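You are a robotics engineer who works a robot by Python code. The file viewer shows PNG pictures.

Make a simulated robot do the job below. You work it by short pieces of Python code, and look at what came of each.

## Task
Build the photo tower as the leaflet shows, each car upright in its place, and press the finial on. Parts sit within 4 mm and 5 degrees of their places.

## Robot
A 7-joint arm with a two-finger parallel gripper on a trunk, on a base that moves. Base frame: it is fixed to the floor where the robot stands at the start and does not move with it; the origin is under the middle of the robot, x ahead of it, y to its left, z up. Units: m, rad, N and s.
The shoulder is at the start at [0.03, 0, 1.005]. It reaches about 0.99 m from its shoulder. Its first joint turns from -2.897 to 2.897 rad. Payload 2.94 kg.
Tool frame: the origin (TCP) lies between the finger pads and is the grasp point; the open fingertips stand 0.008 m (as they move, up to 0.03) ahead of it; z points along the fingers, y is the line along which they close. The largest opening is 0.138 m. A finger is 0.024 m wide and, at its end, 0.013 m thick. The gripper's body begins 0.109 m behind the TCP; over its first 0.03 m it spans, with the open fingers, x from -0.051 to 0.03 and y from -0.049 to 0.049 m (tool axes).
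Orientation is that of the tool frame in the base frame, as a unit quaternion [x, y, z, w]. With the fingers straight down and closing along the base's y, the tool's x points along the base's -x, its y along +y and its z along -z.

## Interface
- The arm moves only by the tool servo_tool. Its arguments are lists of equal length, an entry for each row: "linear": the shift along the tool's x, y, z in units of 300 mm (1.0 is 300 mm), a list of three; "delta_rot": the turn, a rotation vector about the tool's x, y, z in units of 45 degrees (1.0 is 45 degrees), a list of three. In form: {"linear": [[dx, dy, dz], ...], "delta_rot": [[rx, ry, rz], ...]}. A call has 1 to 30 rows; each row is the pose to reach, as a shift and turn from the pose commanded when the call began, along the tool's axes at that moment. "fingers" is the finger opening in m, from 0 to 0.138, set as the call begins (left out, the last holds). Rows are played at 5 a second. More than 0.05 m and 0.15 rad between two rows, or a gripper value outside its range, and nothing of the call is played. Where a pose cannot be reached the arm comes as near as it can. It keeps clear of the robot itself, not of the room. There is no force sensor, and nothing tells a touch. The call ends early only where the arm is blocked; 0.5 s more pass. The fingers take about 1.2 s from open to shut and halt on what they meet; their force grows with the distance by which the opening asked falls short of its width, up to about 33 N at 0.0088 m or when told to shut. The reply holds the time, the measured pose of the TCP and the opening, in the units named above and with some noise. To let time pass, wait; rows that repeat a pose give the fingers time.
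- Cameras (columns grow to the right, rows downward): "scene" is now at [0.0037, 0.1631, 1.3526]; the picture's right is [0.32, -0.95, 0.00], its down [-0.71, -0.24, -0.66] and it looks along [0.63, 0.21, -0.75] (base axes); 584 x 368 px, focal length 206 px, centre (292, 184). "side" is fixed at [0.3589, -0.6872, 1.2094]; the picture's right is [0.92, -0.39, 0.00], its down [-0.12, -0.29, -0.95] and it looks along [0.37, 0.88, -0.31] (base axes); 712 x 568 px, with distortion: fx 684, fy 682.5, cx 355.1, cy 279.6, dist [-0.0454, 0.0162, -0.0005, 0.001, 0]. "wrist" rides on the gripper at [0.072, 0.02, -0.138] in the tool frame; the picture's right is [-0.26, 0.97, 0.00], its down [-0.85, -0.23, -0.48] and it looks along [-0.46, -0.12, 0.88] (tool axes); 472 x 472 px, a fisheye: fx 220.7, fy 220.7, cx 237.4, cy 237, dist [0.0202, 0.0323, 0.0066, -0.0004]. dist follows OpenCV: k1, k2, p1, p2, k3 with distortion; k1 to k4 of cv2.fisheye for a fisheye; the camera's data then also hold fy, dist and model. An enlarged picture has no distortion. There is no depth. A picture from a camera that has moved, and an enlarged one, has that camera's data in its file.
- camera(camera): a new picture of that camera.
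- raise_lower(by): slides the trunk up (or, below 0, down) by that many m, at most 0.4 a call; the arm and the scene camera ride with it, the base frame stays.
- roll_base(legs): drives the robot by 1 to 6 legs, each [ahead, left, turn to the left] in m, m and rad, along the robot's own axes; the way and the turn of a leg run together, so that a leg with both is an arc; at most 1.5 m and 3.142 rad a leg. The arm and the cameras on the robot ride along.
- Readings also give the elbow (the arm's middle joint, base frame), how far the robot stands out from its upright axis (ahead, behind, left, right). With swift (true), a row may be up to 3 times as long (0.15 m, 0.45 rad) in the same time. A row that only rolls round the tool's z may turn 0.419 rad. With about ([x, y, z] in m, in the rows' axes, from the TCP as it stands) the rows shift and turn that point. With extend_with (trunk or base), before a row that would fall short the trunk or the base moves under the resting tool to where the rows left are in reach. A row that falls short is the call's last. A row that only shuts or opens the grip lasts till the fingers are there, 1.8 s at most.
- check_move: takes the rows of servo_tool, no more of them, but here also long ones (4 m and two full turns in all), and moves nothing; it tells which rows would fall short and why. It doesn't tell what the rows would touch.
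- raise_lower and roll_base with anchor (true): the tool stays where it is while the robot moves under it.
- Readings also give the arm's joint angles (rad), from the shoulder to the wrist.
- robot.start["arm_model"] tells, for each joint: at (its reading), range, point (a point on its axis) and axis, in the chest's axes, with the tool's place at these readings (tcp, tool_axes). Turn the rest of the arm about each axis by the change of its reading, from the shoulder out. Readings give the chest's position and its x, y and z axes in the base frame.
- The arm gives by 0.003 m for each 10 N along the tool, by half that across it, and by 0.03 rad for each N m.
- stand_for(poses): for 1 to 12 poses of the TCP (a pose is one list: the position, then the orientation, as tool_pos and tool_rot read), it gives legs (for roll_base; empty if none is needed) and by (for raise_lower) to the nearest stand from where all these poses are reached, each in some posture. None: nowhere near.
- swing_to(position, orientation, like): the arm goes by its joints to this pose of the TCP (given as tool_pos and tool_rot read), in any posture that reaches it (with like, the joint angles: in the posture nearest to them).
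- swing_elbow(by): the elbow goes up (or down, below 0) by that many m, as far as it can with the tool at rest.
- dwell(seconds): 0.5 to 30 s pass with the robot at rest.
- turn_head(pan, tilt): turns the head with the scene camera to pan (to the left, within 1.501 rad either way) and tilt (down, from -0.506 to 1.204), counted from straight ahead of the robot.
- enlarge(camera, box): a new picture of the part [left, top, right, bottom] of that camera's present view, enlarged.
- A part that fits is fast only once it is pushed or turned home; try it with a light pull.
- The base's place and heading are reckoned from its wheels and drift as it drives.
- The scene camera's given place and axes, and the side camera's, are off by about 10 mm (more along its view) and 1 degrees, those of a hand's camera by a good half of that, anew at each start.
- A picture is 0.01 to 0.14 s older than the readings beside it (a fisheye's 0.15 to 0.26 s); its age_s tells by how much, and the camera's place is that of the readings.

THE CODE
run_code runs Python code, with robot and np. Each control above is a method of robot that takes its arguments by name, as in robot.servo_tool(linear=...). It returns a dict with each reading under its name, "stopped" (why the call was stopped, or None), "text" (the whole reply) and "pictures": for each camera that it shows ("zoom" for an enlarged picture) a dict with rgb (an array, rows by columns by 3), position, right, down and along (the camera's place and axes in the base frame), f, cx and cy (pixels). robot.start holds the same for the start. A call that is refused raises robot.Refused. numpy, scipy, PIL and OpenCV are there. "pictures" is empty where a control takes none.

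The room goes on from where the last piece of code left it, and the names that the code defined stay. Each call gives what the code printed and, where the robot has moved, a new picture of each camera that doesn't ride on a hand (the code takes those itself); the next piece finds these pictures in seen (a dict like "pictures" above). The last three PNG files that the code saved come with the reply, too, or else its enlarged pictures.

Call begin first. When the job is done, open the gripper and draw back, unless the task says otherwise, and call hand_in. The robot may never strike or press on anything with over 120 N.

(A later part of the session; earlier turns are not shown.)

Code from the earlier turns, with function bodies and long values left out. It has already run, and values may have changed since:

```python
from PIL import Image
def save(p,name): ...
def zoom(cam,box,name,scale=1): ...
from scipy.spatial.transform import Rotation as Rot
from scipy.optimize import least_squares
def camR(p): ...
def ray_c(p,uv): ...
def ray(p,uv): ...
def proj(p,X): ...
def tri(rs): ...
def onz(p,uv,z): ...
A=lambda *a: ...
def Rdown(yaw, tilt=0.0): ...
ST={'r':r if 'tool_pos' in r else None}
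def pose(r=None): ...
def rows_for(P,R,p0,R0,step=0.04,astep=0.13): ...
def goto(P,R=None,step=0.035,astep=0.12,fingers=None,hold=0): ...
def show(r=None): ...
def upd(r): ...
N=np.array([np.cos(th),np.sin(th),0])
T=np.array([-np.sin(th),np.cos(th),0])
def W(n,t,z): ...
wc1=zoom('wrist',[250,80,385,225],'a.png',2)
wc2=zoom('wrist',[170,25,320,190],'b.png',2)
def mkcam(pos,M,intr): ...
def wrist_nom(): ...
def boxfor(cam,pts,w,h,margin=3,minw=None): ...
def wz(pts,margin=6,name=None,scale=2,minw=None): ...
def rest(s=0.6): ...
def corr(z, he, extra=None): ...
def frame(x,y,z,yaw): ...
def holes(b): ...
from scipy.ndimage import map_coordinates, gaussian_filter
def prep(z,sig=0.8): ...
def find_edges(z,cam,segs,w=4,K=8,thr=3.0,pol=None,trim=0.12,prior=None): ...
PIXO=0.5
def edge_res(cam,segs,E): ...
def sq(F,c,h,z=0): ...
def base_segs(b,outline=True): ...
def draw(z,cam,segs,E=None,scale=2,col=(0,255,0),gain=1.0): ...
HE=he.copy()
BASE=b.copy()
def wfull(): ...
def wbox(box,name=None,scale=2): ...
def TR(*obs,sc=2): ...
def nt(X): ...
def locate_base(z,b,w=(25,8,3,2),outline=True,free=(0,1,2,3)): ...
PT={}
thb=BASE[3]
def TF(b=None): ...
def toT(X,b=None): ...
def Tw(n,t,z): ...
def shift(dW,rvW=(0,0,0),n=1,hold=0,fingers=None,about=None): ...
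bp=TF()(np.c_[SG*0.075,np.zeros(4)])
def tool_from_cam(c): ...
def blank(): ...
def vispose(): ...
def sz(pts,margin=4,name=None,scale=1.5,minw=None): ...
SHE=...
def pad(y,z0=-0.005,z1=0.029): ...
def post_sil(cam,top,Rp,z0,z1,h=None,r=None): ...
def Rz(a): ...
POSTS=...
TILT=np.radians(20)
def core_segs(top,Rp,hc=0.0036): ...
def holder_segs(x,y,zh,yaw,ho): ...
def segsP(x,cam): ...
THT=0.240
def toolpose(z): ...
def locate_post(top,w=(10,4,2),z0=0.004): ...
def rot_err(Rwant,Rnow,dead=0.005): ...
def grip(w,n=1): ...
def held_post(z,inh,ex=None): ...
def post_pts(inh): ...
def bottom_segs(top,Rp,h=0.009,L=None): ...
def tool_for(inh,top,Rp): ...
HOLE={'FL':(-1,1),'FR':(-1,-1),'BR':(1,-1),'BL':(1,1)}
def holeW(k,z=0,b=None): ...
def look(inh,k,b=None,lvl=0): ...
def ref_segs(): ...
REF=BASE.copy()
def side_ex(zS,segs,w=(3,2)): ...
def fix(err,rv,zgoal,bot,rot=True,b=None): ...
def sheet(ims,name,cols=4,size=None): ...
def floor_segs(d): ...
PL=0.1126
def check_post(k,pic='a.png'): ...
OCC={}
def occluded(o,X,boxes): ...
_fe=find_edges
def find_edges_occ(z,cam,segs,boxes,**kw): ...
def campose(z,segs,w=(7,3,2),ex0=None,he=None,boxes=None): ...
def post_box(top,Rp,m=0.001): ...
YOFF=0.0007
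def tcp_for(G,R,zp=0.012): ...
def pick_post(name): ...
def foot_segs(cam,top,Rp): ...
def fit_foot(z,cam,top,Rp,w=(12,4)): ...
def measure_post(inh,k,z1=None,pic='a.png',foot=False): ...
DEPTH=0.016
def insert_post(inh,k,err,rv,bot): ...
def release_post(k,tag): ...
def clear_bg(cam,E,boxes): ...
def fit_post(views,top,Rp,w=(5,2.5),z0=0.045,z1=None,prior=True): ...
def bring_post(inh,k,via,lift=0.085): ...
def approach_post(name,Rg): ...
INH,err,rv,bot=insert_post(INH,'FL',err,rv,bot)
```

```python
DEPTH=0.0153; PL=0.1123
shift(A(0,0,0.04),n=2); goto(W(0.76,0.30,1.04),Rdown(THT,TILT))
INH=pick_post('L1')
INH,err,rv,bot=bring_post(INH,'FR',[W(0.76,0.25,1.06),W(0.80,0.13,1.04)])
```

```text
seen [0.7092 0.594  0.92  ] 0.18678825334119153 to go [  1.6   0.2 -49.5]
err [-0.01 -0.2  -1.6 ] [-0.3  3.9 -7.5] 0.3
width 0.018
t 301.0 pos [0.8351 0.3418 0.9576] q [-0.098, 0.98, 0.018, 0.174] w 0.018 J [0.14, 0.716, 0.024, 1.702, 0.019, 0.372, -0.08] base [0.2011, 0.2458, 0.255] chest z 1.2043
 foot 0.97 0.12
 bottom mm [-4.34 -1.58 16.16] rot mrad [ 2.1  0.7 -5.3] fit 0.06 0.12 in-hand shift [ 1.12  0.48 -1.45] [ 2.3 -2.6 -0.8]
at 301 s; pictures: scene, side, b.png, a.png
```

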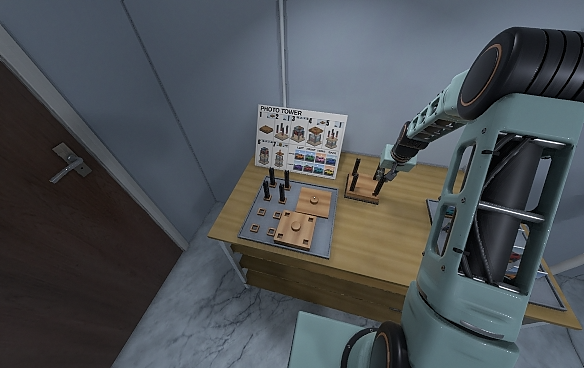

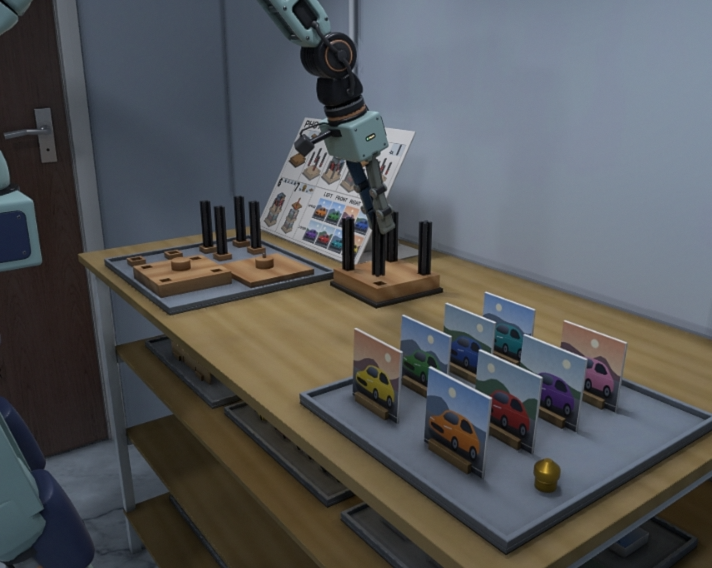

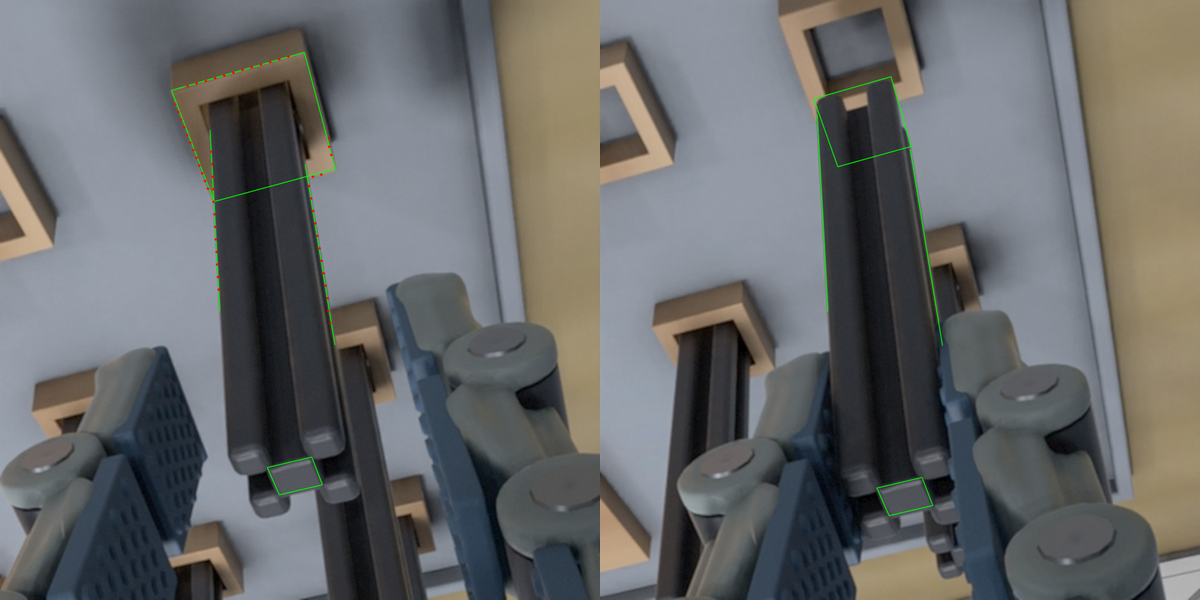

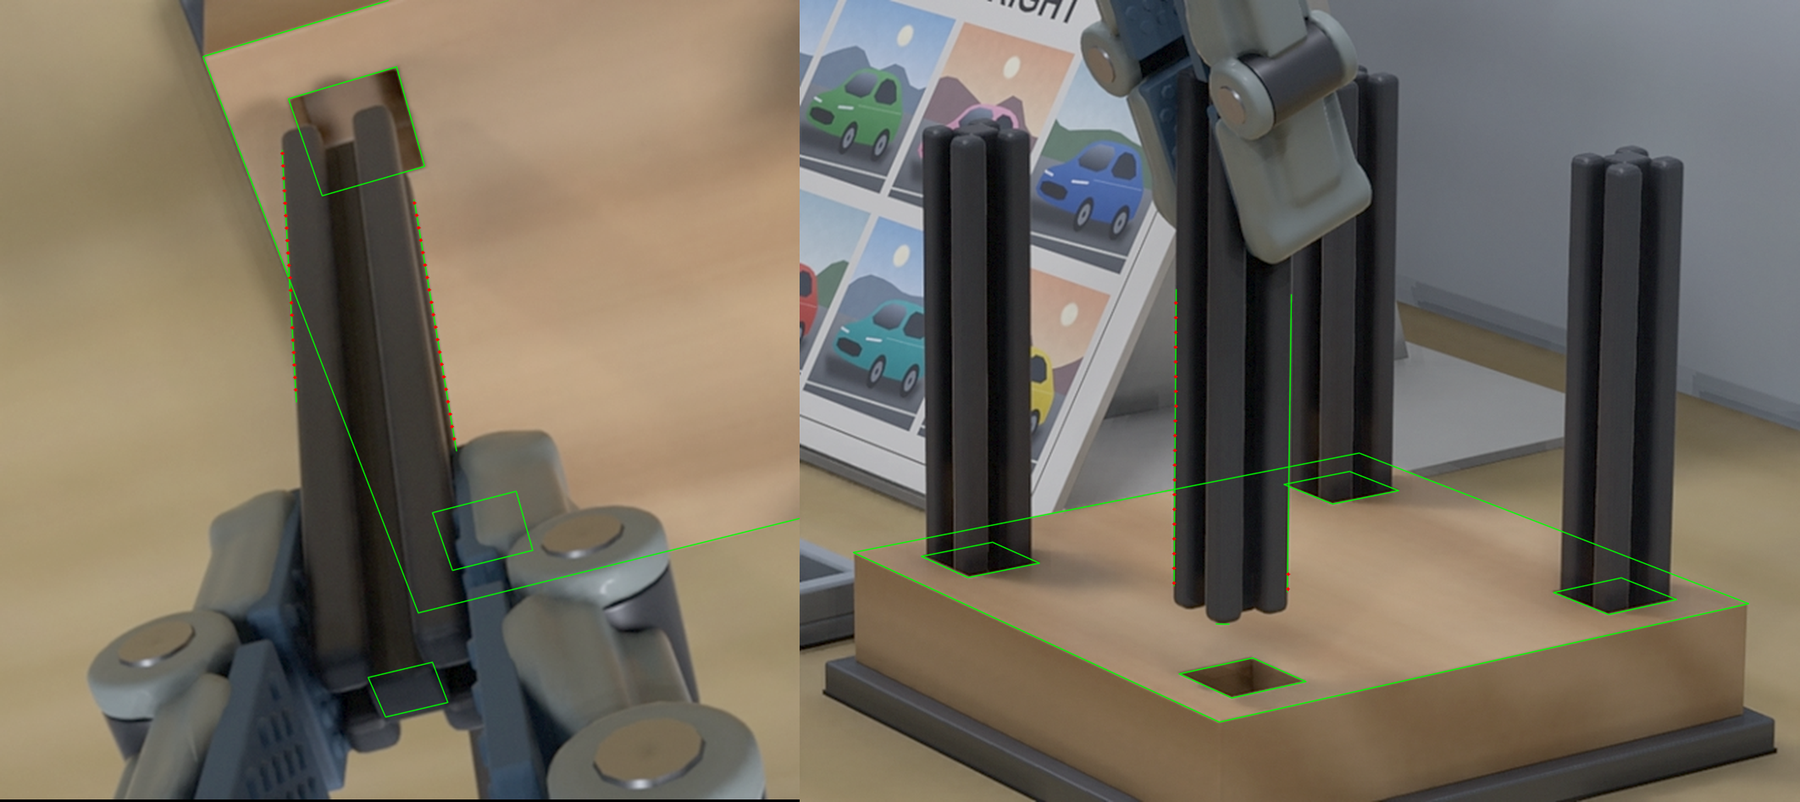

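```python
fix(err,rv,0.006,bot,rot=np.abs(rv).max()>0.005); rest(0.5); INH,err,rv,bot=measure_post(INH,'FR',pic=None)
INH,err,rv,bot=insert_post(INH,'FR',err,rv,bot)
release_post('FR','0')
shift(A(0,0,0.05),n=2)
goto(W(0.72,-0.02,1.05),Rdown(THT,0.1)); 
goto(W(0.74,-0.20,1.03),Rdown(THT,0.0)); rest(); show()
K1=wz([W(0.66,-0.12,0.90),W(0.66,-0.40,0.90),W(0.93,-0.12,0.90),W(0.93,-0.38,0.90)],6,'a.png')
goto(W(0.80,-0.12,1.05),Rdown(THT-np.pi/2,0.15)); rest(); show()
K2=wz([W(0.66,-0.12,0.90),W(0.66,-0.40,0.90),W(0.93,-0.12,0.90),W(0.93,-0.38,0.90)],6,'b.png')
```

```text
bottom mm [-0.69  0.68  4.46] rot mrad [0.7 2.2 2.9] fit 0.06 0.21 in-hand shift [ 0.15  0.03 -0.05] [ 0.5  0.8 -0.2]
 bottom mm [-0.7   0.95  1.83] rot mrad [0.6 2.  3.1] fit 0.06 0.19 in-hand shift [-0.01  0.04  0.  ] [ 0.3 -0.5 -0.1]
 bottom mm [0.14 0.66 2.54] rot mrad [-0.7  3.   2.4] fit 0.05 0.16 in-hand shift [-0.2  -0.02  0.07] [-0.   1.2  0. ]
 bottom mm [0.21 0.71 1.3 ] rot mrad [1.2 1.7 3.3] fit 0.05 0.19 in-hand shift [ 0.24  0.03 -0.09] [ 0.1 -1.3 -0. ]
 bottom mm [ 0.21 -0.42  3.8 ] rot mrad [1.7 1.  3.5] fit 0.09 0.22 in-hand shift [ 0.13  0.04 -0.05] [ 0.1 -1.1 -0. ]
 bottom mm [ 0.14 -0.37  1.38] rot mrad [1.7 1.2 3.5] fit 0.06 0.22 in-hand shift [-0.03 -0.01  0.01] [ 0.   0.2 -0. ]
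 bottom mm [-0.05 -0.25 -3.4 ] rot mrad [5.  1.7 2.9] fit 0.07 0.19 in-hand shift [-0.08 -0.02  0.03] [ 0.2  0.3 -0.1]
 bottom mm [  0.19  -0.26 -10.03] rot mrad [-0.8  2.4  2.3] fit 0.05 0.16 in-hand shift [-0.    0.03  0.  ] [ 0.3  0.2 -0.1]
 bottom mm [  0.29  -0.32 -13.58] rot mrad [-4.6 -1.2  2.4] fit 0.04 0.19 in-hand shift [ 0.11 -0.01 -0.04] [ 0.2 -1.6 -0.1]
 bottom mm [  0.19  -0.32 -15.89] rot mrad [-3.9 -2.4  2.4] fit 0.04 0.23 in-hand shift [ 0.09  0.01 -0.03] [ 0.  -0.9 -0. ]
 standing FR top mm [ 0.1  -0.06 -0.  ] rot [-1.6 -0.3 -0. ] 0.08
t 321.1 pos [ 0.7639 -0.0162  1.0291] q [-0.119, 0.993, -0.001, -0.001] w 0.0399 J [0.707, 0.77, -0.023, 1.295, 0.014, 1.077, -0.71] base [0.2011, 0.2458, 0.255] chest z 1.2043
t 324.8 pos [0.8066 0.0779 1.049 ] q [0.613, 0.786, -0.046, 0.058] w 0.0399 J [0.241, 0.742, -0.403, 1.354, 0.164, 1.019, 0.965] base [0.2011, 0.2458, 0.255] chest z 1.2037
at 325 s; pictures: scene, side, c.png, a.png, b.png
```

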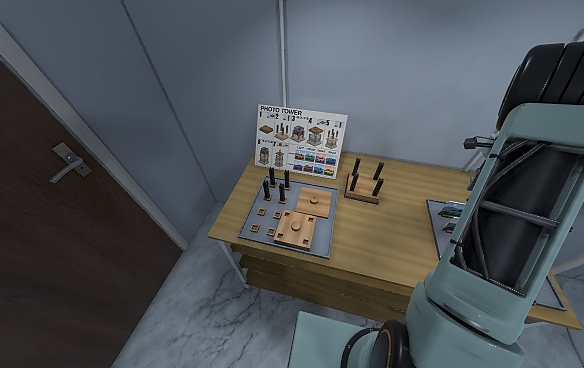

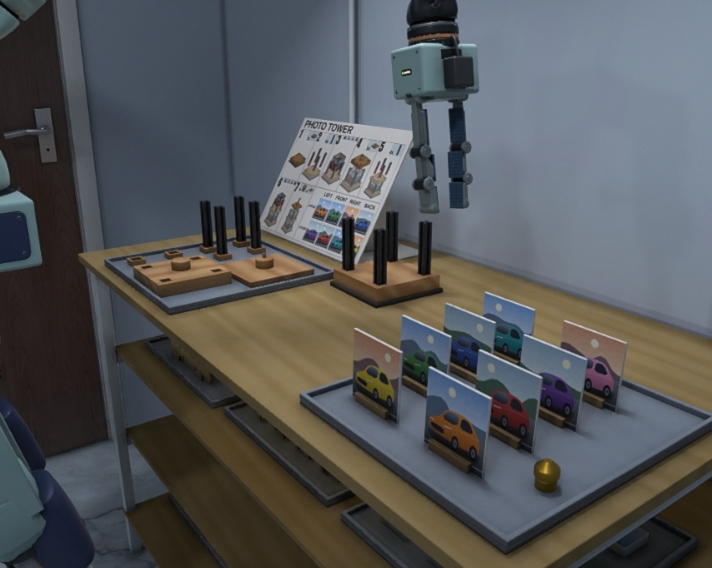

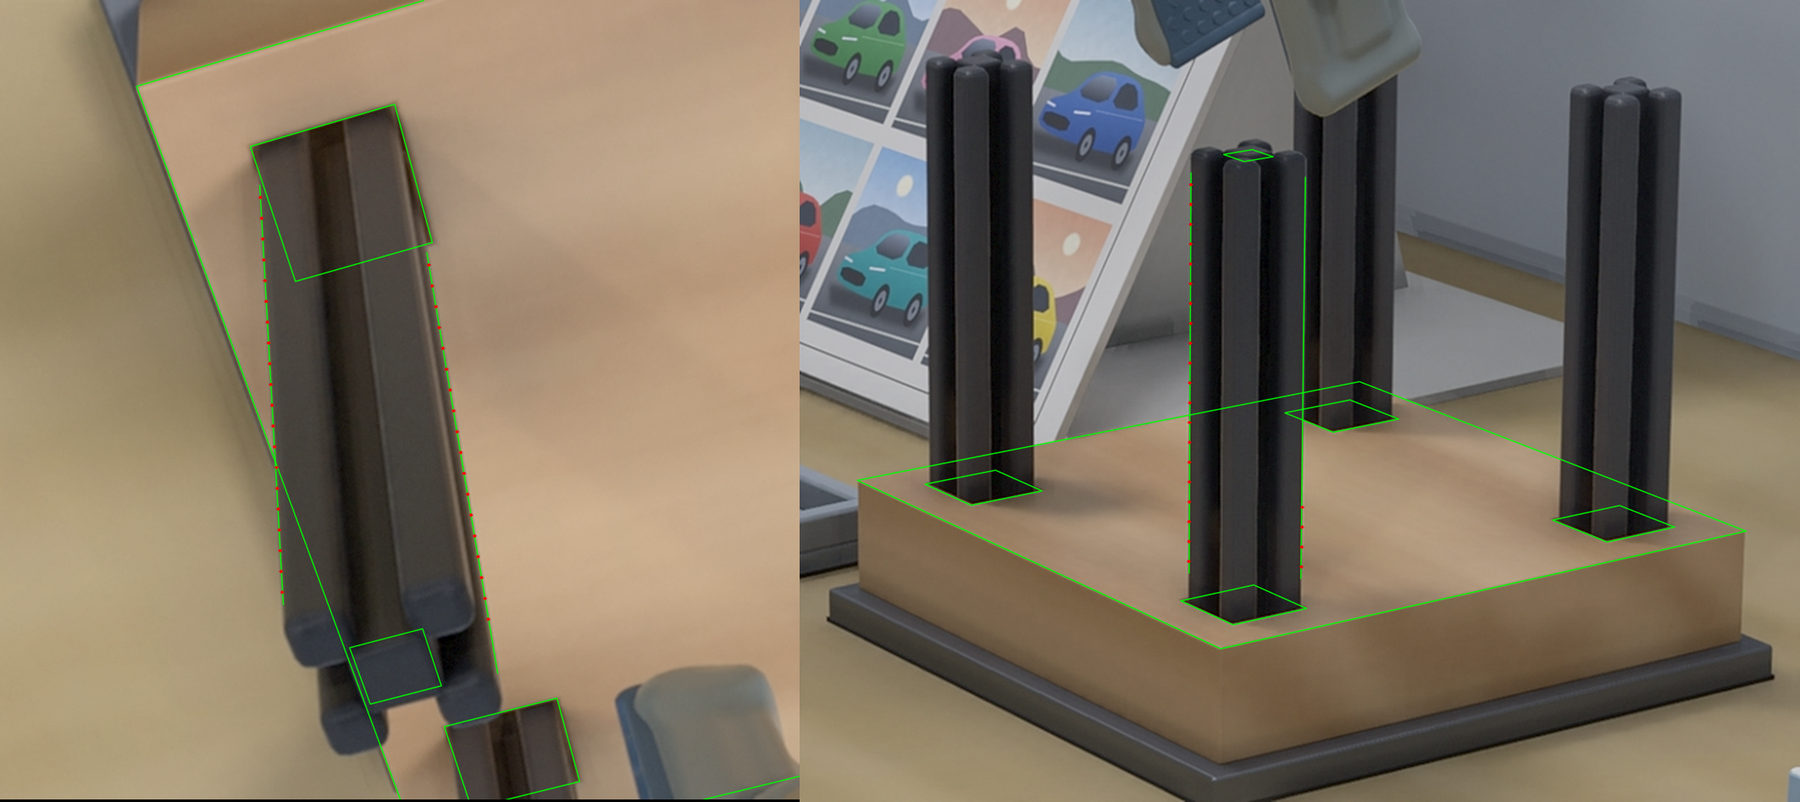

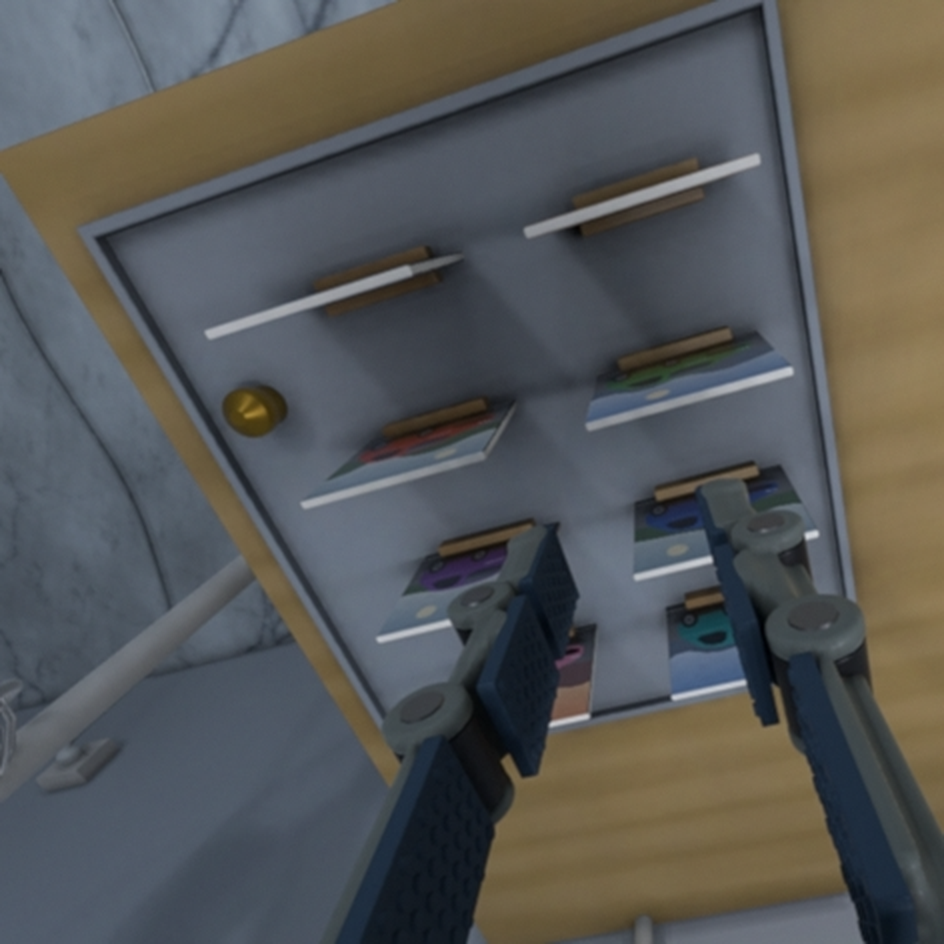

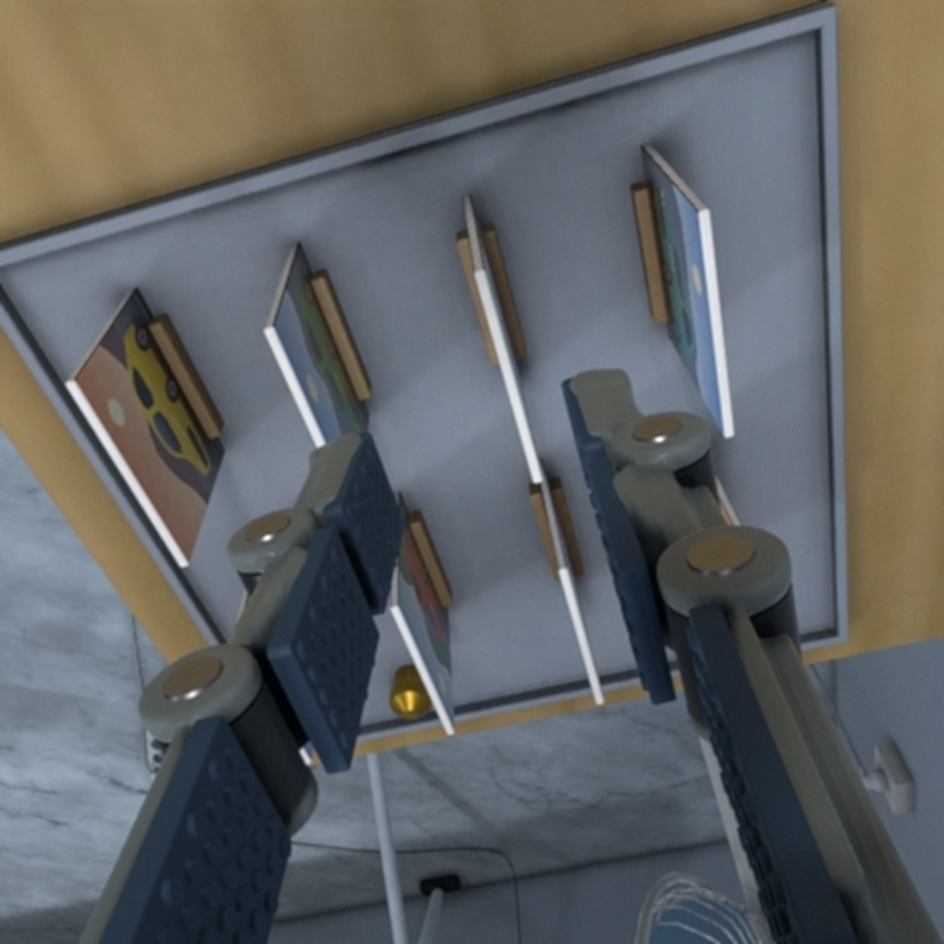

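```python
obs={'yelL':[(K1,(759,159)),(K2,(70,383)),(wc1,(268,921))],'yelR':[(K1,(525,233)),(K2,(186,565)),(wc1,(419,725))],
'yelLb':[(K2,(137,289)),(wc1,(223,843))],'yelRb':[(K2,(223,449)),(wc1,(345,678))],
'grnL':[(K1,(792,371)),(K2,(269,329)),(wc1,(104,829))],'grnR':[(K1,(587,427)),(wc1,(250,612))],
'bluL':[(K1,(817,534)),(K2,(479,271)),(wc2,(395,903))],'bluR':[(K1,(635,577)),(K2,(538,482)),(wc2,(499,711))],
'teaL':[(K2,(704,210)),(wc2,(240,813))],'teaR':[(K1,(671,697)),(K2,(729,435)),(wc2,(333,599))],'teaLb':[(K2,(646,146)),(wc2,(258,803))],
'orgL':[(K1,(410,271)),(wc1,(517,602))],'orgR':[(K1,(207,335)),(wc1,(730,331))],'orgLb':[(K1,(462,257)),(wc1,(422,573))],
'redL':[(K1,(484,455)),(wc1,(343,477))],'redR':[(K1,(303,505)),(wc1,(548,171)),(K2,(450,733))],'redLb':[(K1,(516,401)),(wc1,(278,469))],
'purL':[(K2,(563,570)),(wc2,(566,590))],'purR':[(K1,(378,638)),(K2,(601,702)),(wc2,(720,314))],
'pnkL':[(K1,(590,716)),(wc2,(394,462))],'fin':[(K1,(244,413)),(K2,(409,712)),(wc1,(650,131))]}
for k,o in obs.items():
    X,e=TR(*o); PT[k]=X; print(k,nt(X),e)
print(nt(onz(corr(wc2,HE),A(530,147)/2,PT['pnkL'][2])))
```

```text
yelL [ 0.6517 -0.13    0.8987] [2.08, 0.68, 2.64]
yelR [ 0.6509 -0.2177  0.8973] [1.65, 0.04, 1.66]
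yelLb [ 0.6464 -0.1318  0.8039] [0.23, 0.23]
yelRb [ 0.645  -0.2193  0.8027] [0.32, 0.32]
grnL [ 0.7268 -0.1305  0.8983] [1.4, 0.35, 1.68]
grnR [ 0.7258 -0.2183  0.8978] [1.69, 1.69]
bluL [ 0.8011 -0.1313  0.8983] [1.3, 0.9, 2.04]
bluR [ 0.8005 -0.2188  0.8979] [1.58, 0.16, 1.48]
teaL [ 0.8762 -0.1327  0.8944] [1.14, 1.14]
teaR [ 0.8754 -0.2202  0.8966] [0.99, 0.46, 1.37]
teaLb [ 0.8739 -0.1268  0.8292] [2.92, 2.92]
orgL [ 0.6504 -0.2648  0.8972] [2.03, 2.03]
orgR [ 0.6489 -0.3537  0.8953] [1.65, 1.65]
orgLb [ 0.6474 -0.2659  0.8081] [2.03, 2.03]
redL [ 0.725  -0.2652  0.8978] [1.76, 1.76]
redR [ 0.724  -0.3535  0.897 ] [1.89, 1.72, 0.49]
redLb [ 0.7217 -0.2668  0.805 ] [2.28, 2.28]
purL [ 0.7999 -0.2672  0.8966] [0.16, 0.16]
purR [ 0.7994 -0.3548  0.8959] [1.71, 0.46, 1.39]
pnkL [ 0.8744 -0.2663  0.8986] [2.05, 2.05]
fin [ 0.6841 -0.4001  0.8337] [3.96, 1.09, 2.96]
[ 0.874  -0.3558  0.8986]
at 325 s; pictures: none, as the robot has not moved
```

```python
goto(W(0.80,0.05,1.05),Rdown(thb,np.radians(15)),fingers=0.088)
goto(Tw(-0.08,-0.03,0.16),Rdown(thb,np.radians(15))); rest(0.6); show()
p,R_=pose()
g1=sz([p+R_.apply(v) for v in ([0,0.07,-0.06],[0,-0.07,-0.06],[0,0.07,0.04],[0,-0.07,0.04])],4,'a.png')
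g2=wz([p+R_.apply(v) for v in ([0,0.06,-0.01],[0,-0.06,-0.01],[0,0,0.04])],6)
zA=wz(bp,3); ex,e,E=campose(zA,base_segs(BASE)); print(ex*1000,e)
cw=corr(g2,HE,ex); cs_=corr(g1,SHE); pv,Rv=tool_from_cam(cw)
def pad(y,z0,z1): 
    Q=pv+Rv.apply([[0.011,y,z0],[-0.011,y,z0],[-0.011,y,z1],[0.011,y,z1]]); return [(Q[i],Q[(i+1)%4]) for i in range(4)]
S=pad(0.044+YOFF,-0.012,0.022)+pad(-0.044+YOFF,-0.012,0.022)
Image.fromarray(draw(g1,cs_,S,scale=1.5)).save('a.png'); Image.fromarray(draw(g2,cw,S)).save('b.png')
```

```text
t 329.8 pos [0.8078 0.3594 0.9962] q [-0.096, 0.987, 0.013, 0.131] w 0.0876 J [0.087, 0.63, 0.016, 1.693, -0.012, 0.555, 0.0] base [0.2011, 0.2458, 0.255] chest z 1.2037
[ 1.6454 -0.262   1.0314  0.7344 -0.1112 -0.0868] 0.059865806511810504
at 330 s; pictures: scene, side, a.png, b.png
```

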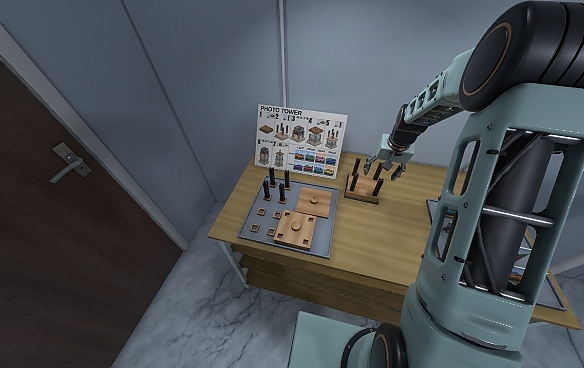

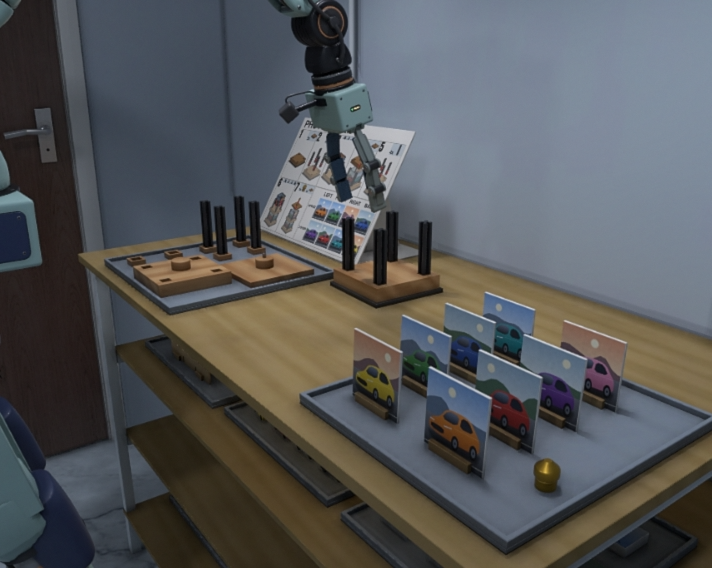

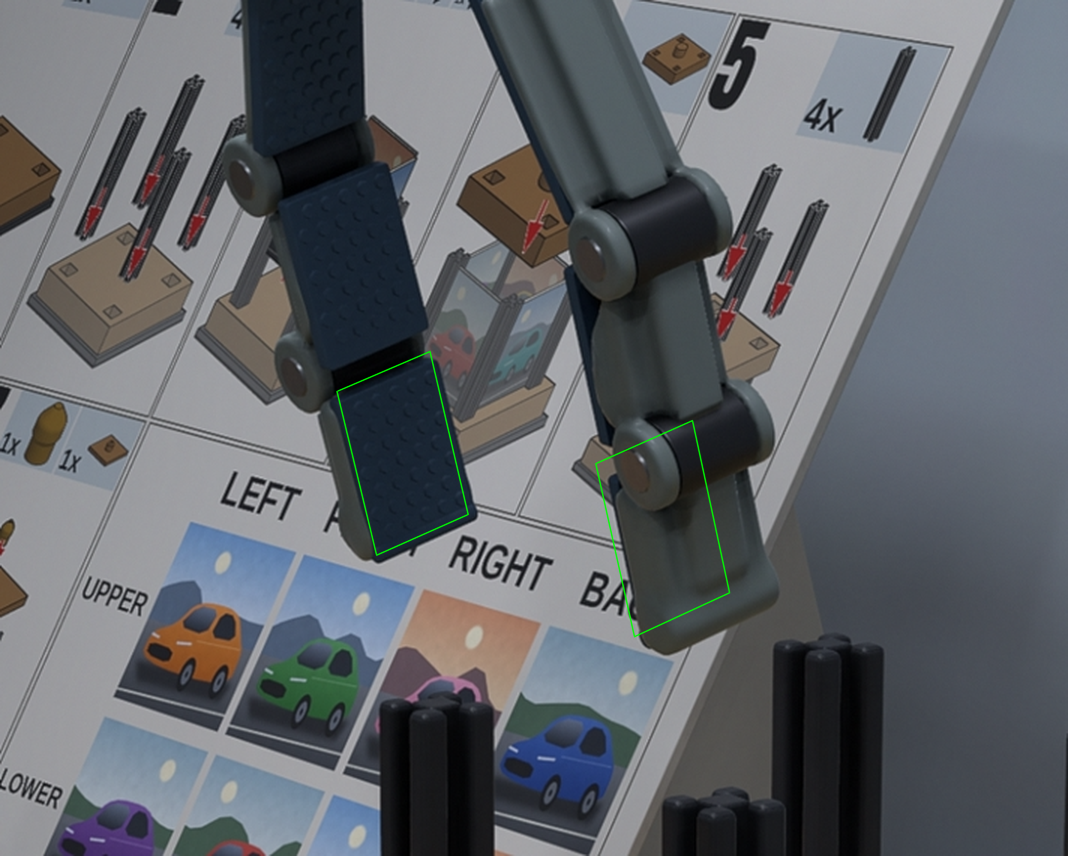

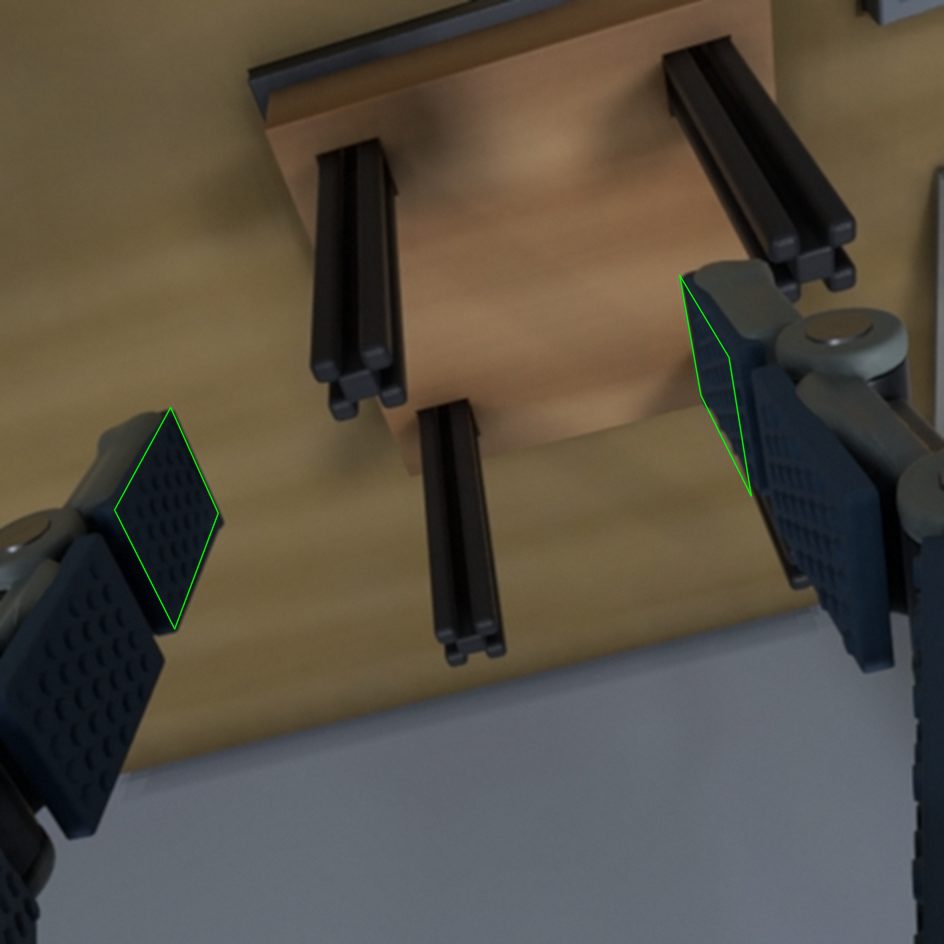

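```python
CT,CW,CH=0.003,0.0882,0.090
def box_edges(cam,ctr,Rm,h,sil_only=False):
    c=Rm.T@(np.array(cam['position'])-ctr); out=[]
    for ax in range(3):
        a1,a2=[i for i in range(3) if i!=ax]
        for s1 in (1,-1):
            for s2 in (1,-1):
                f1=s1*c[a1]>h[a1]; f2=s2*c[a2]>h[a2]
                if (f1!=f2) or (f1 and f2 and not sil_only): out.append((ax,a1,s1,a2,s2))
    return out
def edge_pts(ctr,Rm,h,ids):
    out=[]
    for ax,a1,s1,a2,s2 in ids:
        p=np.zeros(3); p[a1]=s1*h[a1]; p[a2]=s2*h[a2]; q=p.copy(); p[ax]=-h[ax]; q[ax]=h[ax]; out.append((ctr+Rm@p,ctr+Rm@q))
    return out
def card_box(top,Rc,m=0): return top-Rc[:,2]*CH/2,Rc,A(CT/2+m,CW/2+m,CH/2+m)
def card_ids(cam,top,Rc): return [e for e in box_edges(cam,*card_box(top,Rc)) if e[0]!=0]
def card_segs(top,Rc,ids): return edge_pts(*card_box(top,Rc),ids)
def finger_boxes(p,R,w):
    M=R.as_matrix(); return [(p+R.apply([0,YOFF+s*(w/2+0.012),-0.04]),M,A(0.016,0.0135,0.071)) for s in (1,-1)]
def samples(z,cam,segs,boxes,K=14):
    P=[];D=[]; o=np.array(cam['position'])
    for a,b in segs:
        for f in np.linspace(0.04,0.96,K):
            X=a+(b-a)*f
            if not occluded(o,X,boxes): P.append(X); D.append((b-a)/np.linalg.norm(b-a))
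    return np.array(P),np.array(D)
def score(z,cam,P,D,dl=1.0,sat=45):
    if len(P)==0: return 0
    im=prep(z); u=proj(cam,P); d=proj(cam,P+1e-3*D)-u; d/=np.linalg.norm(d,axis=1)[:,None]+1e-12; n=np.c_[-d[:,1],d[:,0]]
    a=u+dl*n-PIXO; b=u-dl*n-PIXO
    g=np.stack([map_coordinates(im[...,c],[a[:,1],a[:,0]],order=1,mode='nearest')-map_coordinates(im[...,c],[b[:,1],b[:,0]],order=1,mode='nearest') for c in range(3)],1)
    m=np.linalg.norm(g,axis=1); return float(np.sum(m/(m+sat*0.5)))
def coarse(views,segs_list,boxes,Rm,rng,step=0.0005,dl=1.3):
    SS=[samples(z,c,s,boxes) for (z,c),s in zip(views,segs_list)]; best=(-1,None)
    ax=[np.arange(-r,r+1e-9,step) if r>0 else [0.] for r in rng]
    for a in ax[0]:
        for b in ax[1]:
            for c_ in ax[2]:
                d=Rm@A(a,b,c_); s=sum(score(z,c,P+d,D,dl) for (z,c),(P,D) in zip(views,SS) if len(P))
                if s>best[0]: best=(s,d)
    return best[1]
def fit_card(views,top,Rc,boxes,rng=(0.003,0.003,0.002),sig=(0.003,0.003,0.003,0.02,0.02,0.02),w=(3,2,1.5),step=0.0005):
    ids=[card_ids(c,top,Rc) for z,c in views]
    if rng is not None: top=top+coarse(views,[card_segs(top,Rc,i) for i in ids],boxes,Rc,rng,step)
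    x=np.zeros(6); get=lambda x:(top+Rc@x[:3],Rc@Rot.from_rotvec(x[3:]).as_matrix())
    for ww in w:
        Es=[find_edges_occ(z,c,card_segs(*get(x),i),boxes,w=ww,K=16,thr=5,trim=0.05,prior=ww*0.7) for (z,c),i in zip(views,ids)]
        res=lambda v: np.concatenate([edge_res(c,card_segs(*get(v),i),E)/0.4 for (z,c),i,E in zip(views,ids,Es)]+[v/np.array(sig)])
        s=least_squares(res,x,x_scale=0.001,loss='soft_l1' if ww>2 else 'cauchy'); x=s.x
    t,R2=get(x); ims=[draw(z,c,card_segs(t,R2,i),E,scale=944/z['rgb'].shape[0],gain=1.3) for (z,c),i,E in zip(views,ids,Es)]
    return t,R2,np.median(np.abs(s.fun))*0.4,ims
CARDS={'yellow':W(0.651,-0.1740,0.898),'green':W(0.726,-0.1745,0.898),'blue':W(0.801,-0.1750,0.898),'teal':W(0.876,-0.1757,0.898),'orange':W(0.650,-0.3092,0.898),'red':W(0.725,-0.3096,0.898),'purple':W(0.800,-0.3103,0.898),'pink':W(0.875,-0.3110,0.898)}
INRACK=set(CARDS)
def card_corners(top,Rc): return [top+Rc@A(0,s*CW/2,-h) for s in (1,-1) for h in (0,CH)]
def locate_card(name,top,Rc,rng=(0.003,0.003,0.002)):
    z=wz(card_corners(top,Rc),8); cam=corr(z,HE); p,R=tool_from_cam(cam)
    boxes=finger_boxes(p,R,ST['r']['gripper_width'])+[card_box(CARDS[k],Rz(THT),0.002) for k in INRACK if k!=name]+[(A(top[0],top[1],0.812),Rc,A(0.009,0.032,0.009))]
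    t,R2,e,ims=fit_card([(z,cam)],top,Rc,boxes,rng=rng,sig=(0.003,0.003,0.001,0.003,0.02,0.02))
    print(' card',name,nt(t),'rot',np.round(Rot.from_matrix(Rz(THT).T@R2).as_rotvec()*1000,1),'fit',round(e,2))
    return t,R2,z,ims[0]
ET=np.radians(15); EDGE_IN=A(0.0002,YOFF,0.0129)
Re=Rdown(THT,ET)
goto(W(0.75,0.0,1.04),Re,fingers=0.104)
Pg=CARDS['yellow']-Re.apply(EDGE_IN)
goto(Pg+[0,0,0.09],Re); goto(Pg+[0,0,0.035],Re,step=0.02); rest(); show()
t,Rc,z,im=locate_card('yellow',CARDS['yellow'],Rz(THT)); Image.fromarray(im).save('a.png')
zs=sz(card_corners(t,Rc),8); cS=corr(zs,SHE)
Image.fromarray(draw(zs,cS,card_segs(t,Rc,card_ids(cS,t,Rc)),scale=1.5)).save('b.png')
```

```text
t 334.6 pos [ 0.6703 -0.0145  0.9452] q [-0.118, 0.984, 0.016, 0.129] w 0.1035 J [1.054, 0.637, 0.183, 1.895, 0.218, 0.463, -1.084] base [0.2011, 0.2458, 0.255] chest z 1.2037
 card yellow [ 0.6492 -0.1727  0.9005] rot [ 4.9  6.2 -3.1] fit 0.09
at 335 s; pictures: scene, side, a.png, b.png
```

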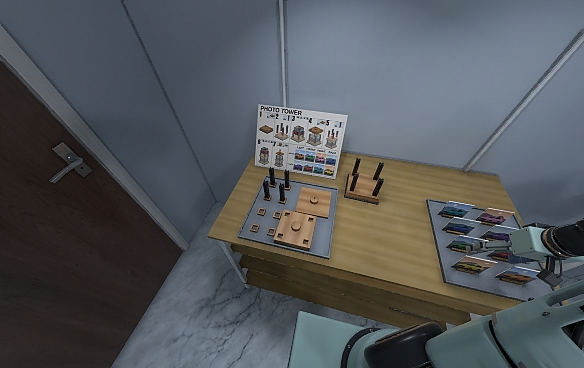

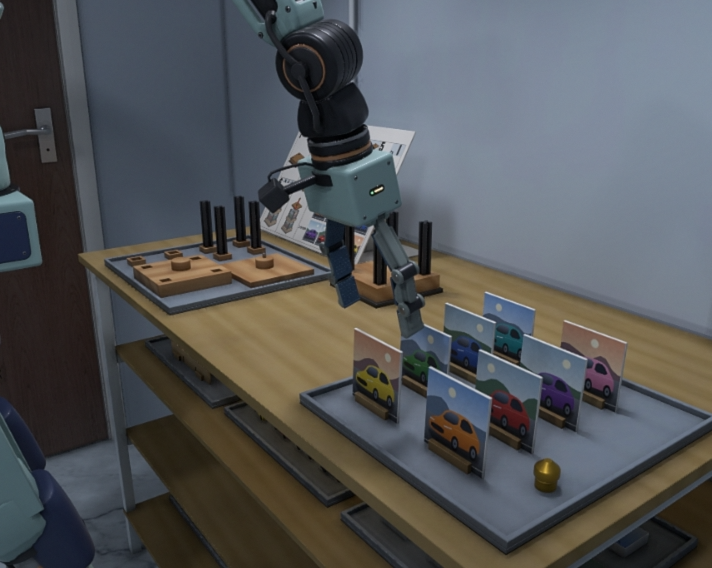

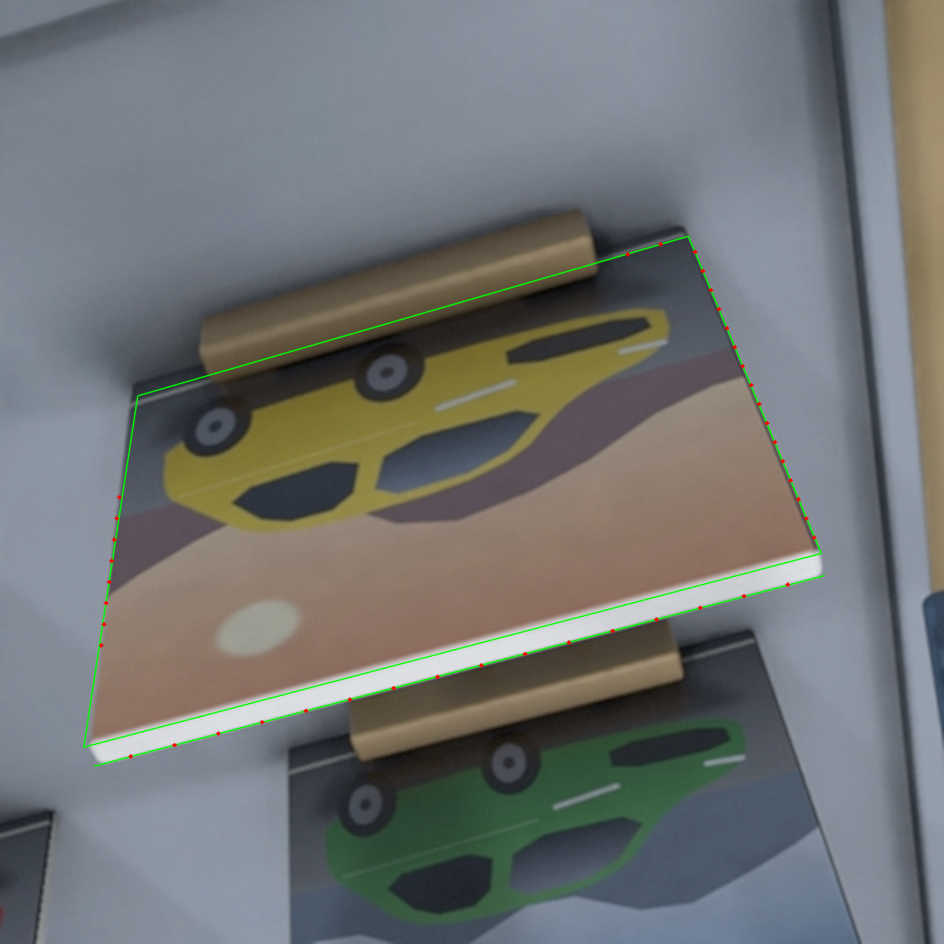

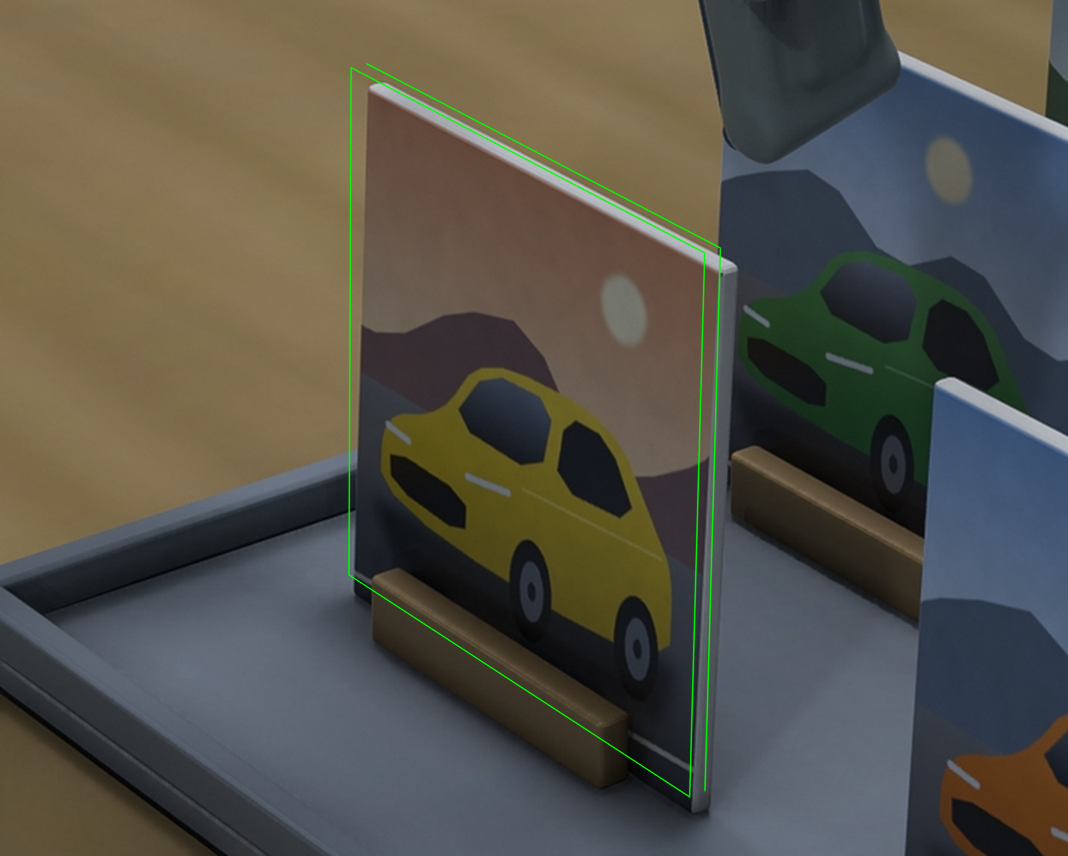

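```python
cw=corr(z,HE); zY=z; zsY=zs
uw=np.array([(817,549),(682,226),(84,741),(135,383)])/2; us=np.array([(369,90),(355,595),(722,272),(691,808)])/1.5
def mk(x):
    Rc=Rz(THT)@Rot.from_rotvec(x[3:6]).as_matrix(); top=CARDS['yellow']+x[:3]; h=x[6:9]/2
    return top-Rc[:,2]*h[2],Rc,h
def res(x):
    c,Rc,h=mk(x); P=np.array([c+Rc@A(-h[0],s*h[1],u*h[2]) for s in (1,-1) for u in (1,-1)])
    return np.r_[(proj(cw,P)-uw).ravel(),(proj(corr(zs,SHE,np.r_[0,0,0,x[9:11],0]),P)-us).ravel(),(x[6]-0.0035)/0.0001,x[:3]/0.002,x[9:11]/0.003]
s=least_squares(res,np.r_[np.zeros(6),0.0035,0.088,0.09,0,0],x_scale=0.001); x=s.x; print(x*1000,s.fun)
for ww in (2.5,1.5):
    cams=lambda x:[cw,corr(zs,SHE,np.r_[0,0,0,x[9:11],0])]
    ids=[[e for e in box_edges(c,*mk(x)) if e[0]!=0] for c in cams(x)]
    Es=[find_edges_occ(zz,c,edge_pts(*mk(x),i),[(A(*CARDS['yellow'][:2],0.812),Rz(THT),A(0.009,0.032,0.009))],w=ww,K=20,thr=5,trim=0.03,prior=1.5) for zz,c,i in zip((z,zs),cams(x),ids)]
    s=least_squares(lambda v: np.concatenate([edge_res(c,edge_pts(*mk(v),i),E)/0.3 for c,i,E in zip(cams(v),ids,Es)]+[v[:3]/0.001,v[9:11]/0.003]),x,x_scale=0.001,loss='soft_l1'); x=s.x; print(x*1000,np.median(np.abs(s.fun))*0.3)
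sheet([draw(zz,c,edge_pts(*mk(x),i),E,scale=944/zz['rgb'].shape[0],gain=1.3) for zz,c,i,E in zip((z,zs),cams(x),ids,Es)],'a.png',2)
```

```text
[-1.7985  0.908   1.4891  2.4536 35.3146 -2.9865  3.502  87.3237 88.1377  2.8619 -3.1539] [-0.8776  0.2937 -0.019  -1.3041  1.958   0.5455 -1.409   0.5441  0.2218 -0.161   0.1652 -2.3226 -1.6842  0.3105  1.1691  2.0505  0.0198 -0.8992
  0.454   0.7446  0.954  -1.0513]
[-1.1683  1.3902  0.6032 -0.2773 37.136  -6.3008  3.7662 87.8015 88.8071  1.9387 -2.5741] 0.11593835617228976
[-1.1409  1.398   0.5608 -0.262  37.2647 -6.4     3.7668 87.8255 88.7964  1.8989 -2.5465] 0.12337725311334324
at 335 s; pictures: a.png
```

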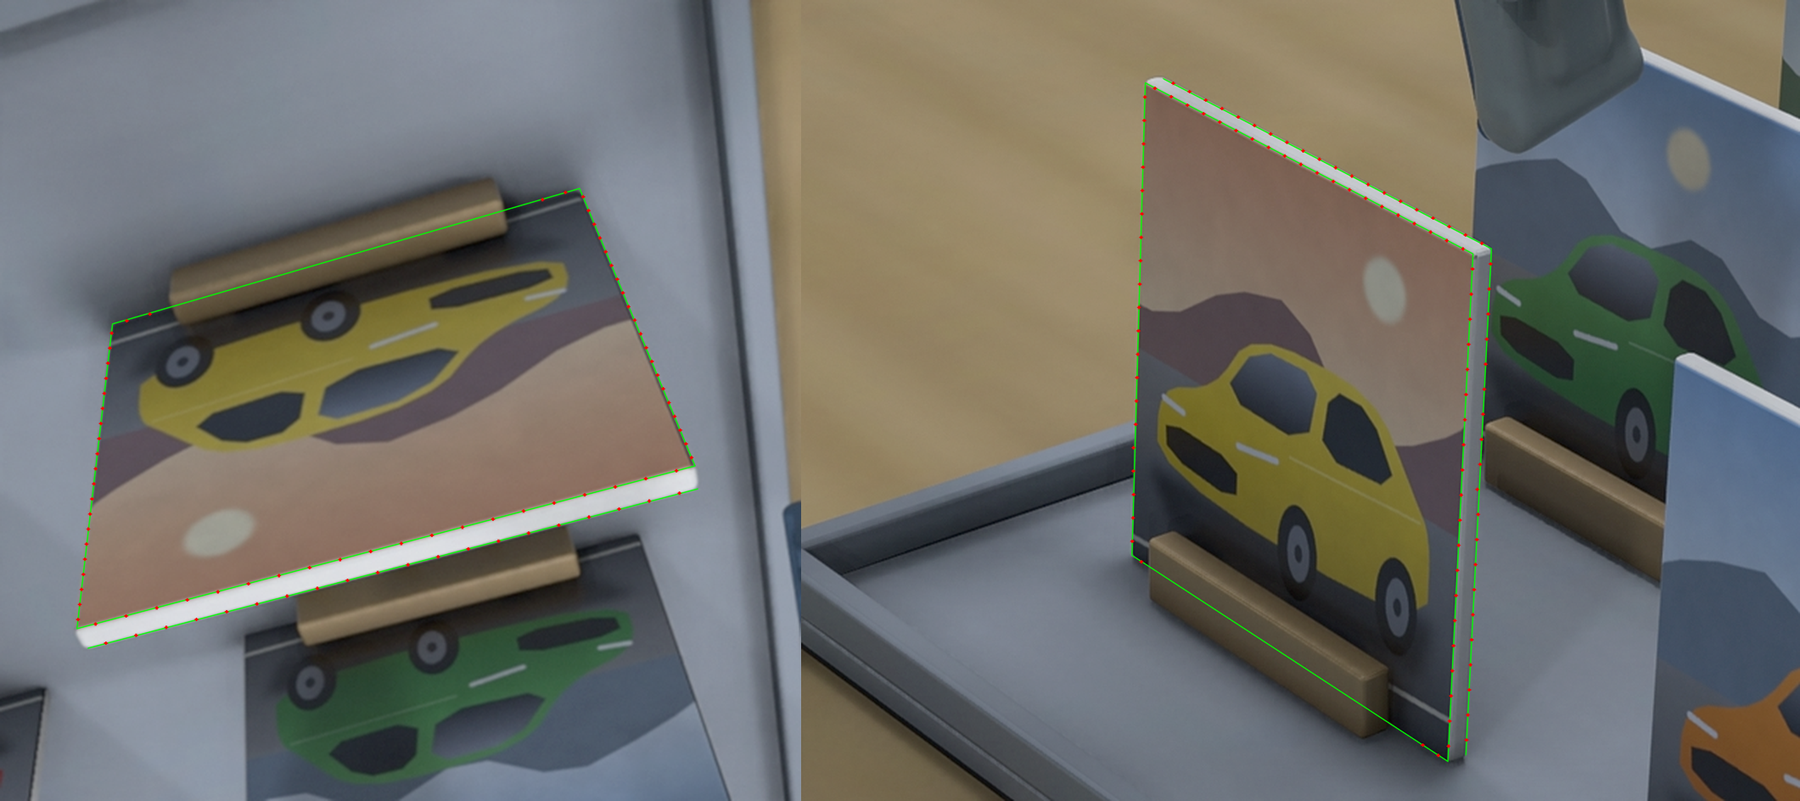

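```python
CT,CW,CH=0.0038,0.088,0.089
RACK=Rz(THT-0.004)@Rot.from_euler('y',0.037).as_matrix()
for k in CARDS: CARDS[k]=CARDS[k]+W(-0.0008,0.0012,0.0005)
FLIP=Rot.from_quat([0,1,0,0])
def locate_card(name,top,Rc,rng=(0.003,0.003,0.0)):
    z=wz(card_corners(top,Rc),8); cam=corr(z,HE); p,R=tool_from_cam(cam)
    boxes=finger_boxes(p,R,ST['r']['gripper_width'])+[card_box(CARDS[k],RACK,0.002) for k in INRACK if k!=name]+[(A(*(top-0.085*Rc[:,2])[:2],0.812),Rz(THT),A(0.010,0.032,0.010))]
    t,R2,e,ims=fit_card([(z,cam)],top,Rc,boxes,rng=rng,sig=(0.003,0.003,0.001,0.003,0.01,0.01))
    print(' card',name,nt(t),'rot',np.round(Rot.from_matrix(Rz(THT).T@R2).as_rotvec()*1000,1),'fit',round(e,2))
    return t,R2,z,ims[0]
def approach_card(name,Rrel,inpos,tol=(0.001,0.0008,0.001)):
    """Rrel: tool orientation in the card's axes; inpos: top centre of the card in the tool frame"""
    t,Rc,z,im=locate_card(name,CARDS[name],RACK); assert np.linalg.norm(t-CARDS[name])<0.005
    Rg=Rot.from_matrix(RACK)*Rrel; p,R=toolpose(z); d=t-Rg.apply(inpos)-p
    shift(A(d[0],d[1],0),rot_err(Rg,R),n=2); shift(A(0,0,d[2]+0.001),n=4); rest(0.5)
    for i in range(6):
        t,Rc,z,im=locate_card(name,t,Rc,rng=(0.002,0.002,0)); p,R=toolpose(z); d=t-R.apply(inpos)-p; dd=A(d@N,d@T,d[2])
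        print('err',np.round(dd*1000,2),np.round((Rot.from_matrix(Rc)*Rrel*R.inv()).as_rotvec()*1000,1))
        if np.all(np.abs(dd)<tol) or i==5: break
        shift(0.75*d); rest(0.5)
    return (R.inv().apply(t-p),R.as_matrix().T@Rc),t,Rc,im
REL_EDGE=Rot.from_euler('y',-ET)*FLIP
INH,t,Rc,im=approach_card('yellow',REL_EDGE,EDGE_IN); Image.fromarray(im).save('a.png'); print(INH)
sz(card_corners(t,Rc)+[t+[0,0,0.03]],8,'b.png');
```

```text
card yellow [ 0.6504 -0.1724  0.8982] rot [-1.  35.5 -6.3] fit 0.1
 card yellow [ 0.6512 -0.172   0.8974] rot [-1.4 35.8 -5.7] fit 0.11
err [-0.84 -0.5  -2.65] [ 3.8  0.7 -3.5]
 card yellow [ 0.6511 -0.1734  0.898 ] rot [-1.5 35.5 -5.7] fit 0.09
err [ 0.19 -0.29 -0.72] [ 3.9  0.8 -3.7]
(array([0.0002, 0.0004, 0.0136]), array([[-0.966 , -0.0045, -0.2587],
       [-0.0036,  1.    , -0.0041],
       [ 0.2587, -0.003 , -0.966 ]]))
at 338 s; pictures: scene, side, a.png, b.png
```

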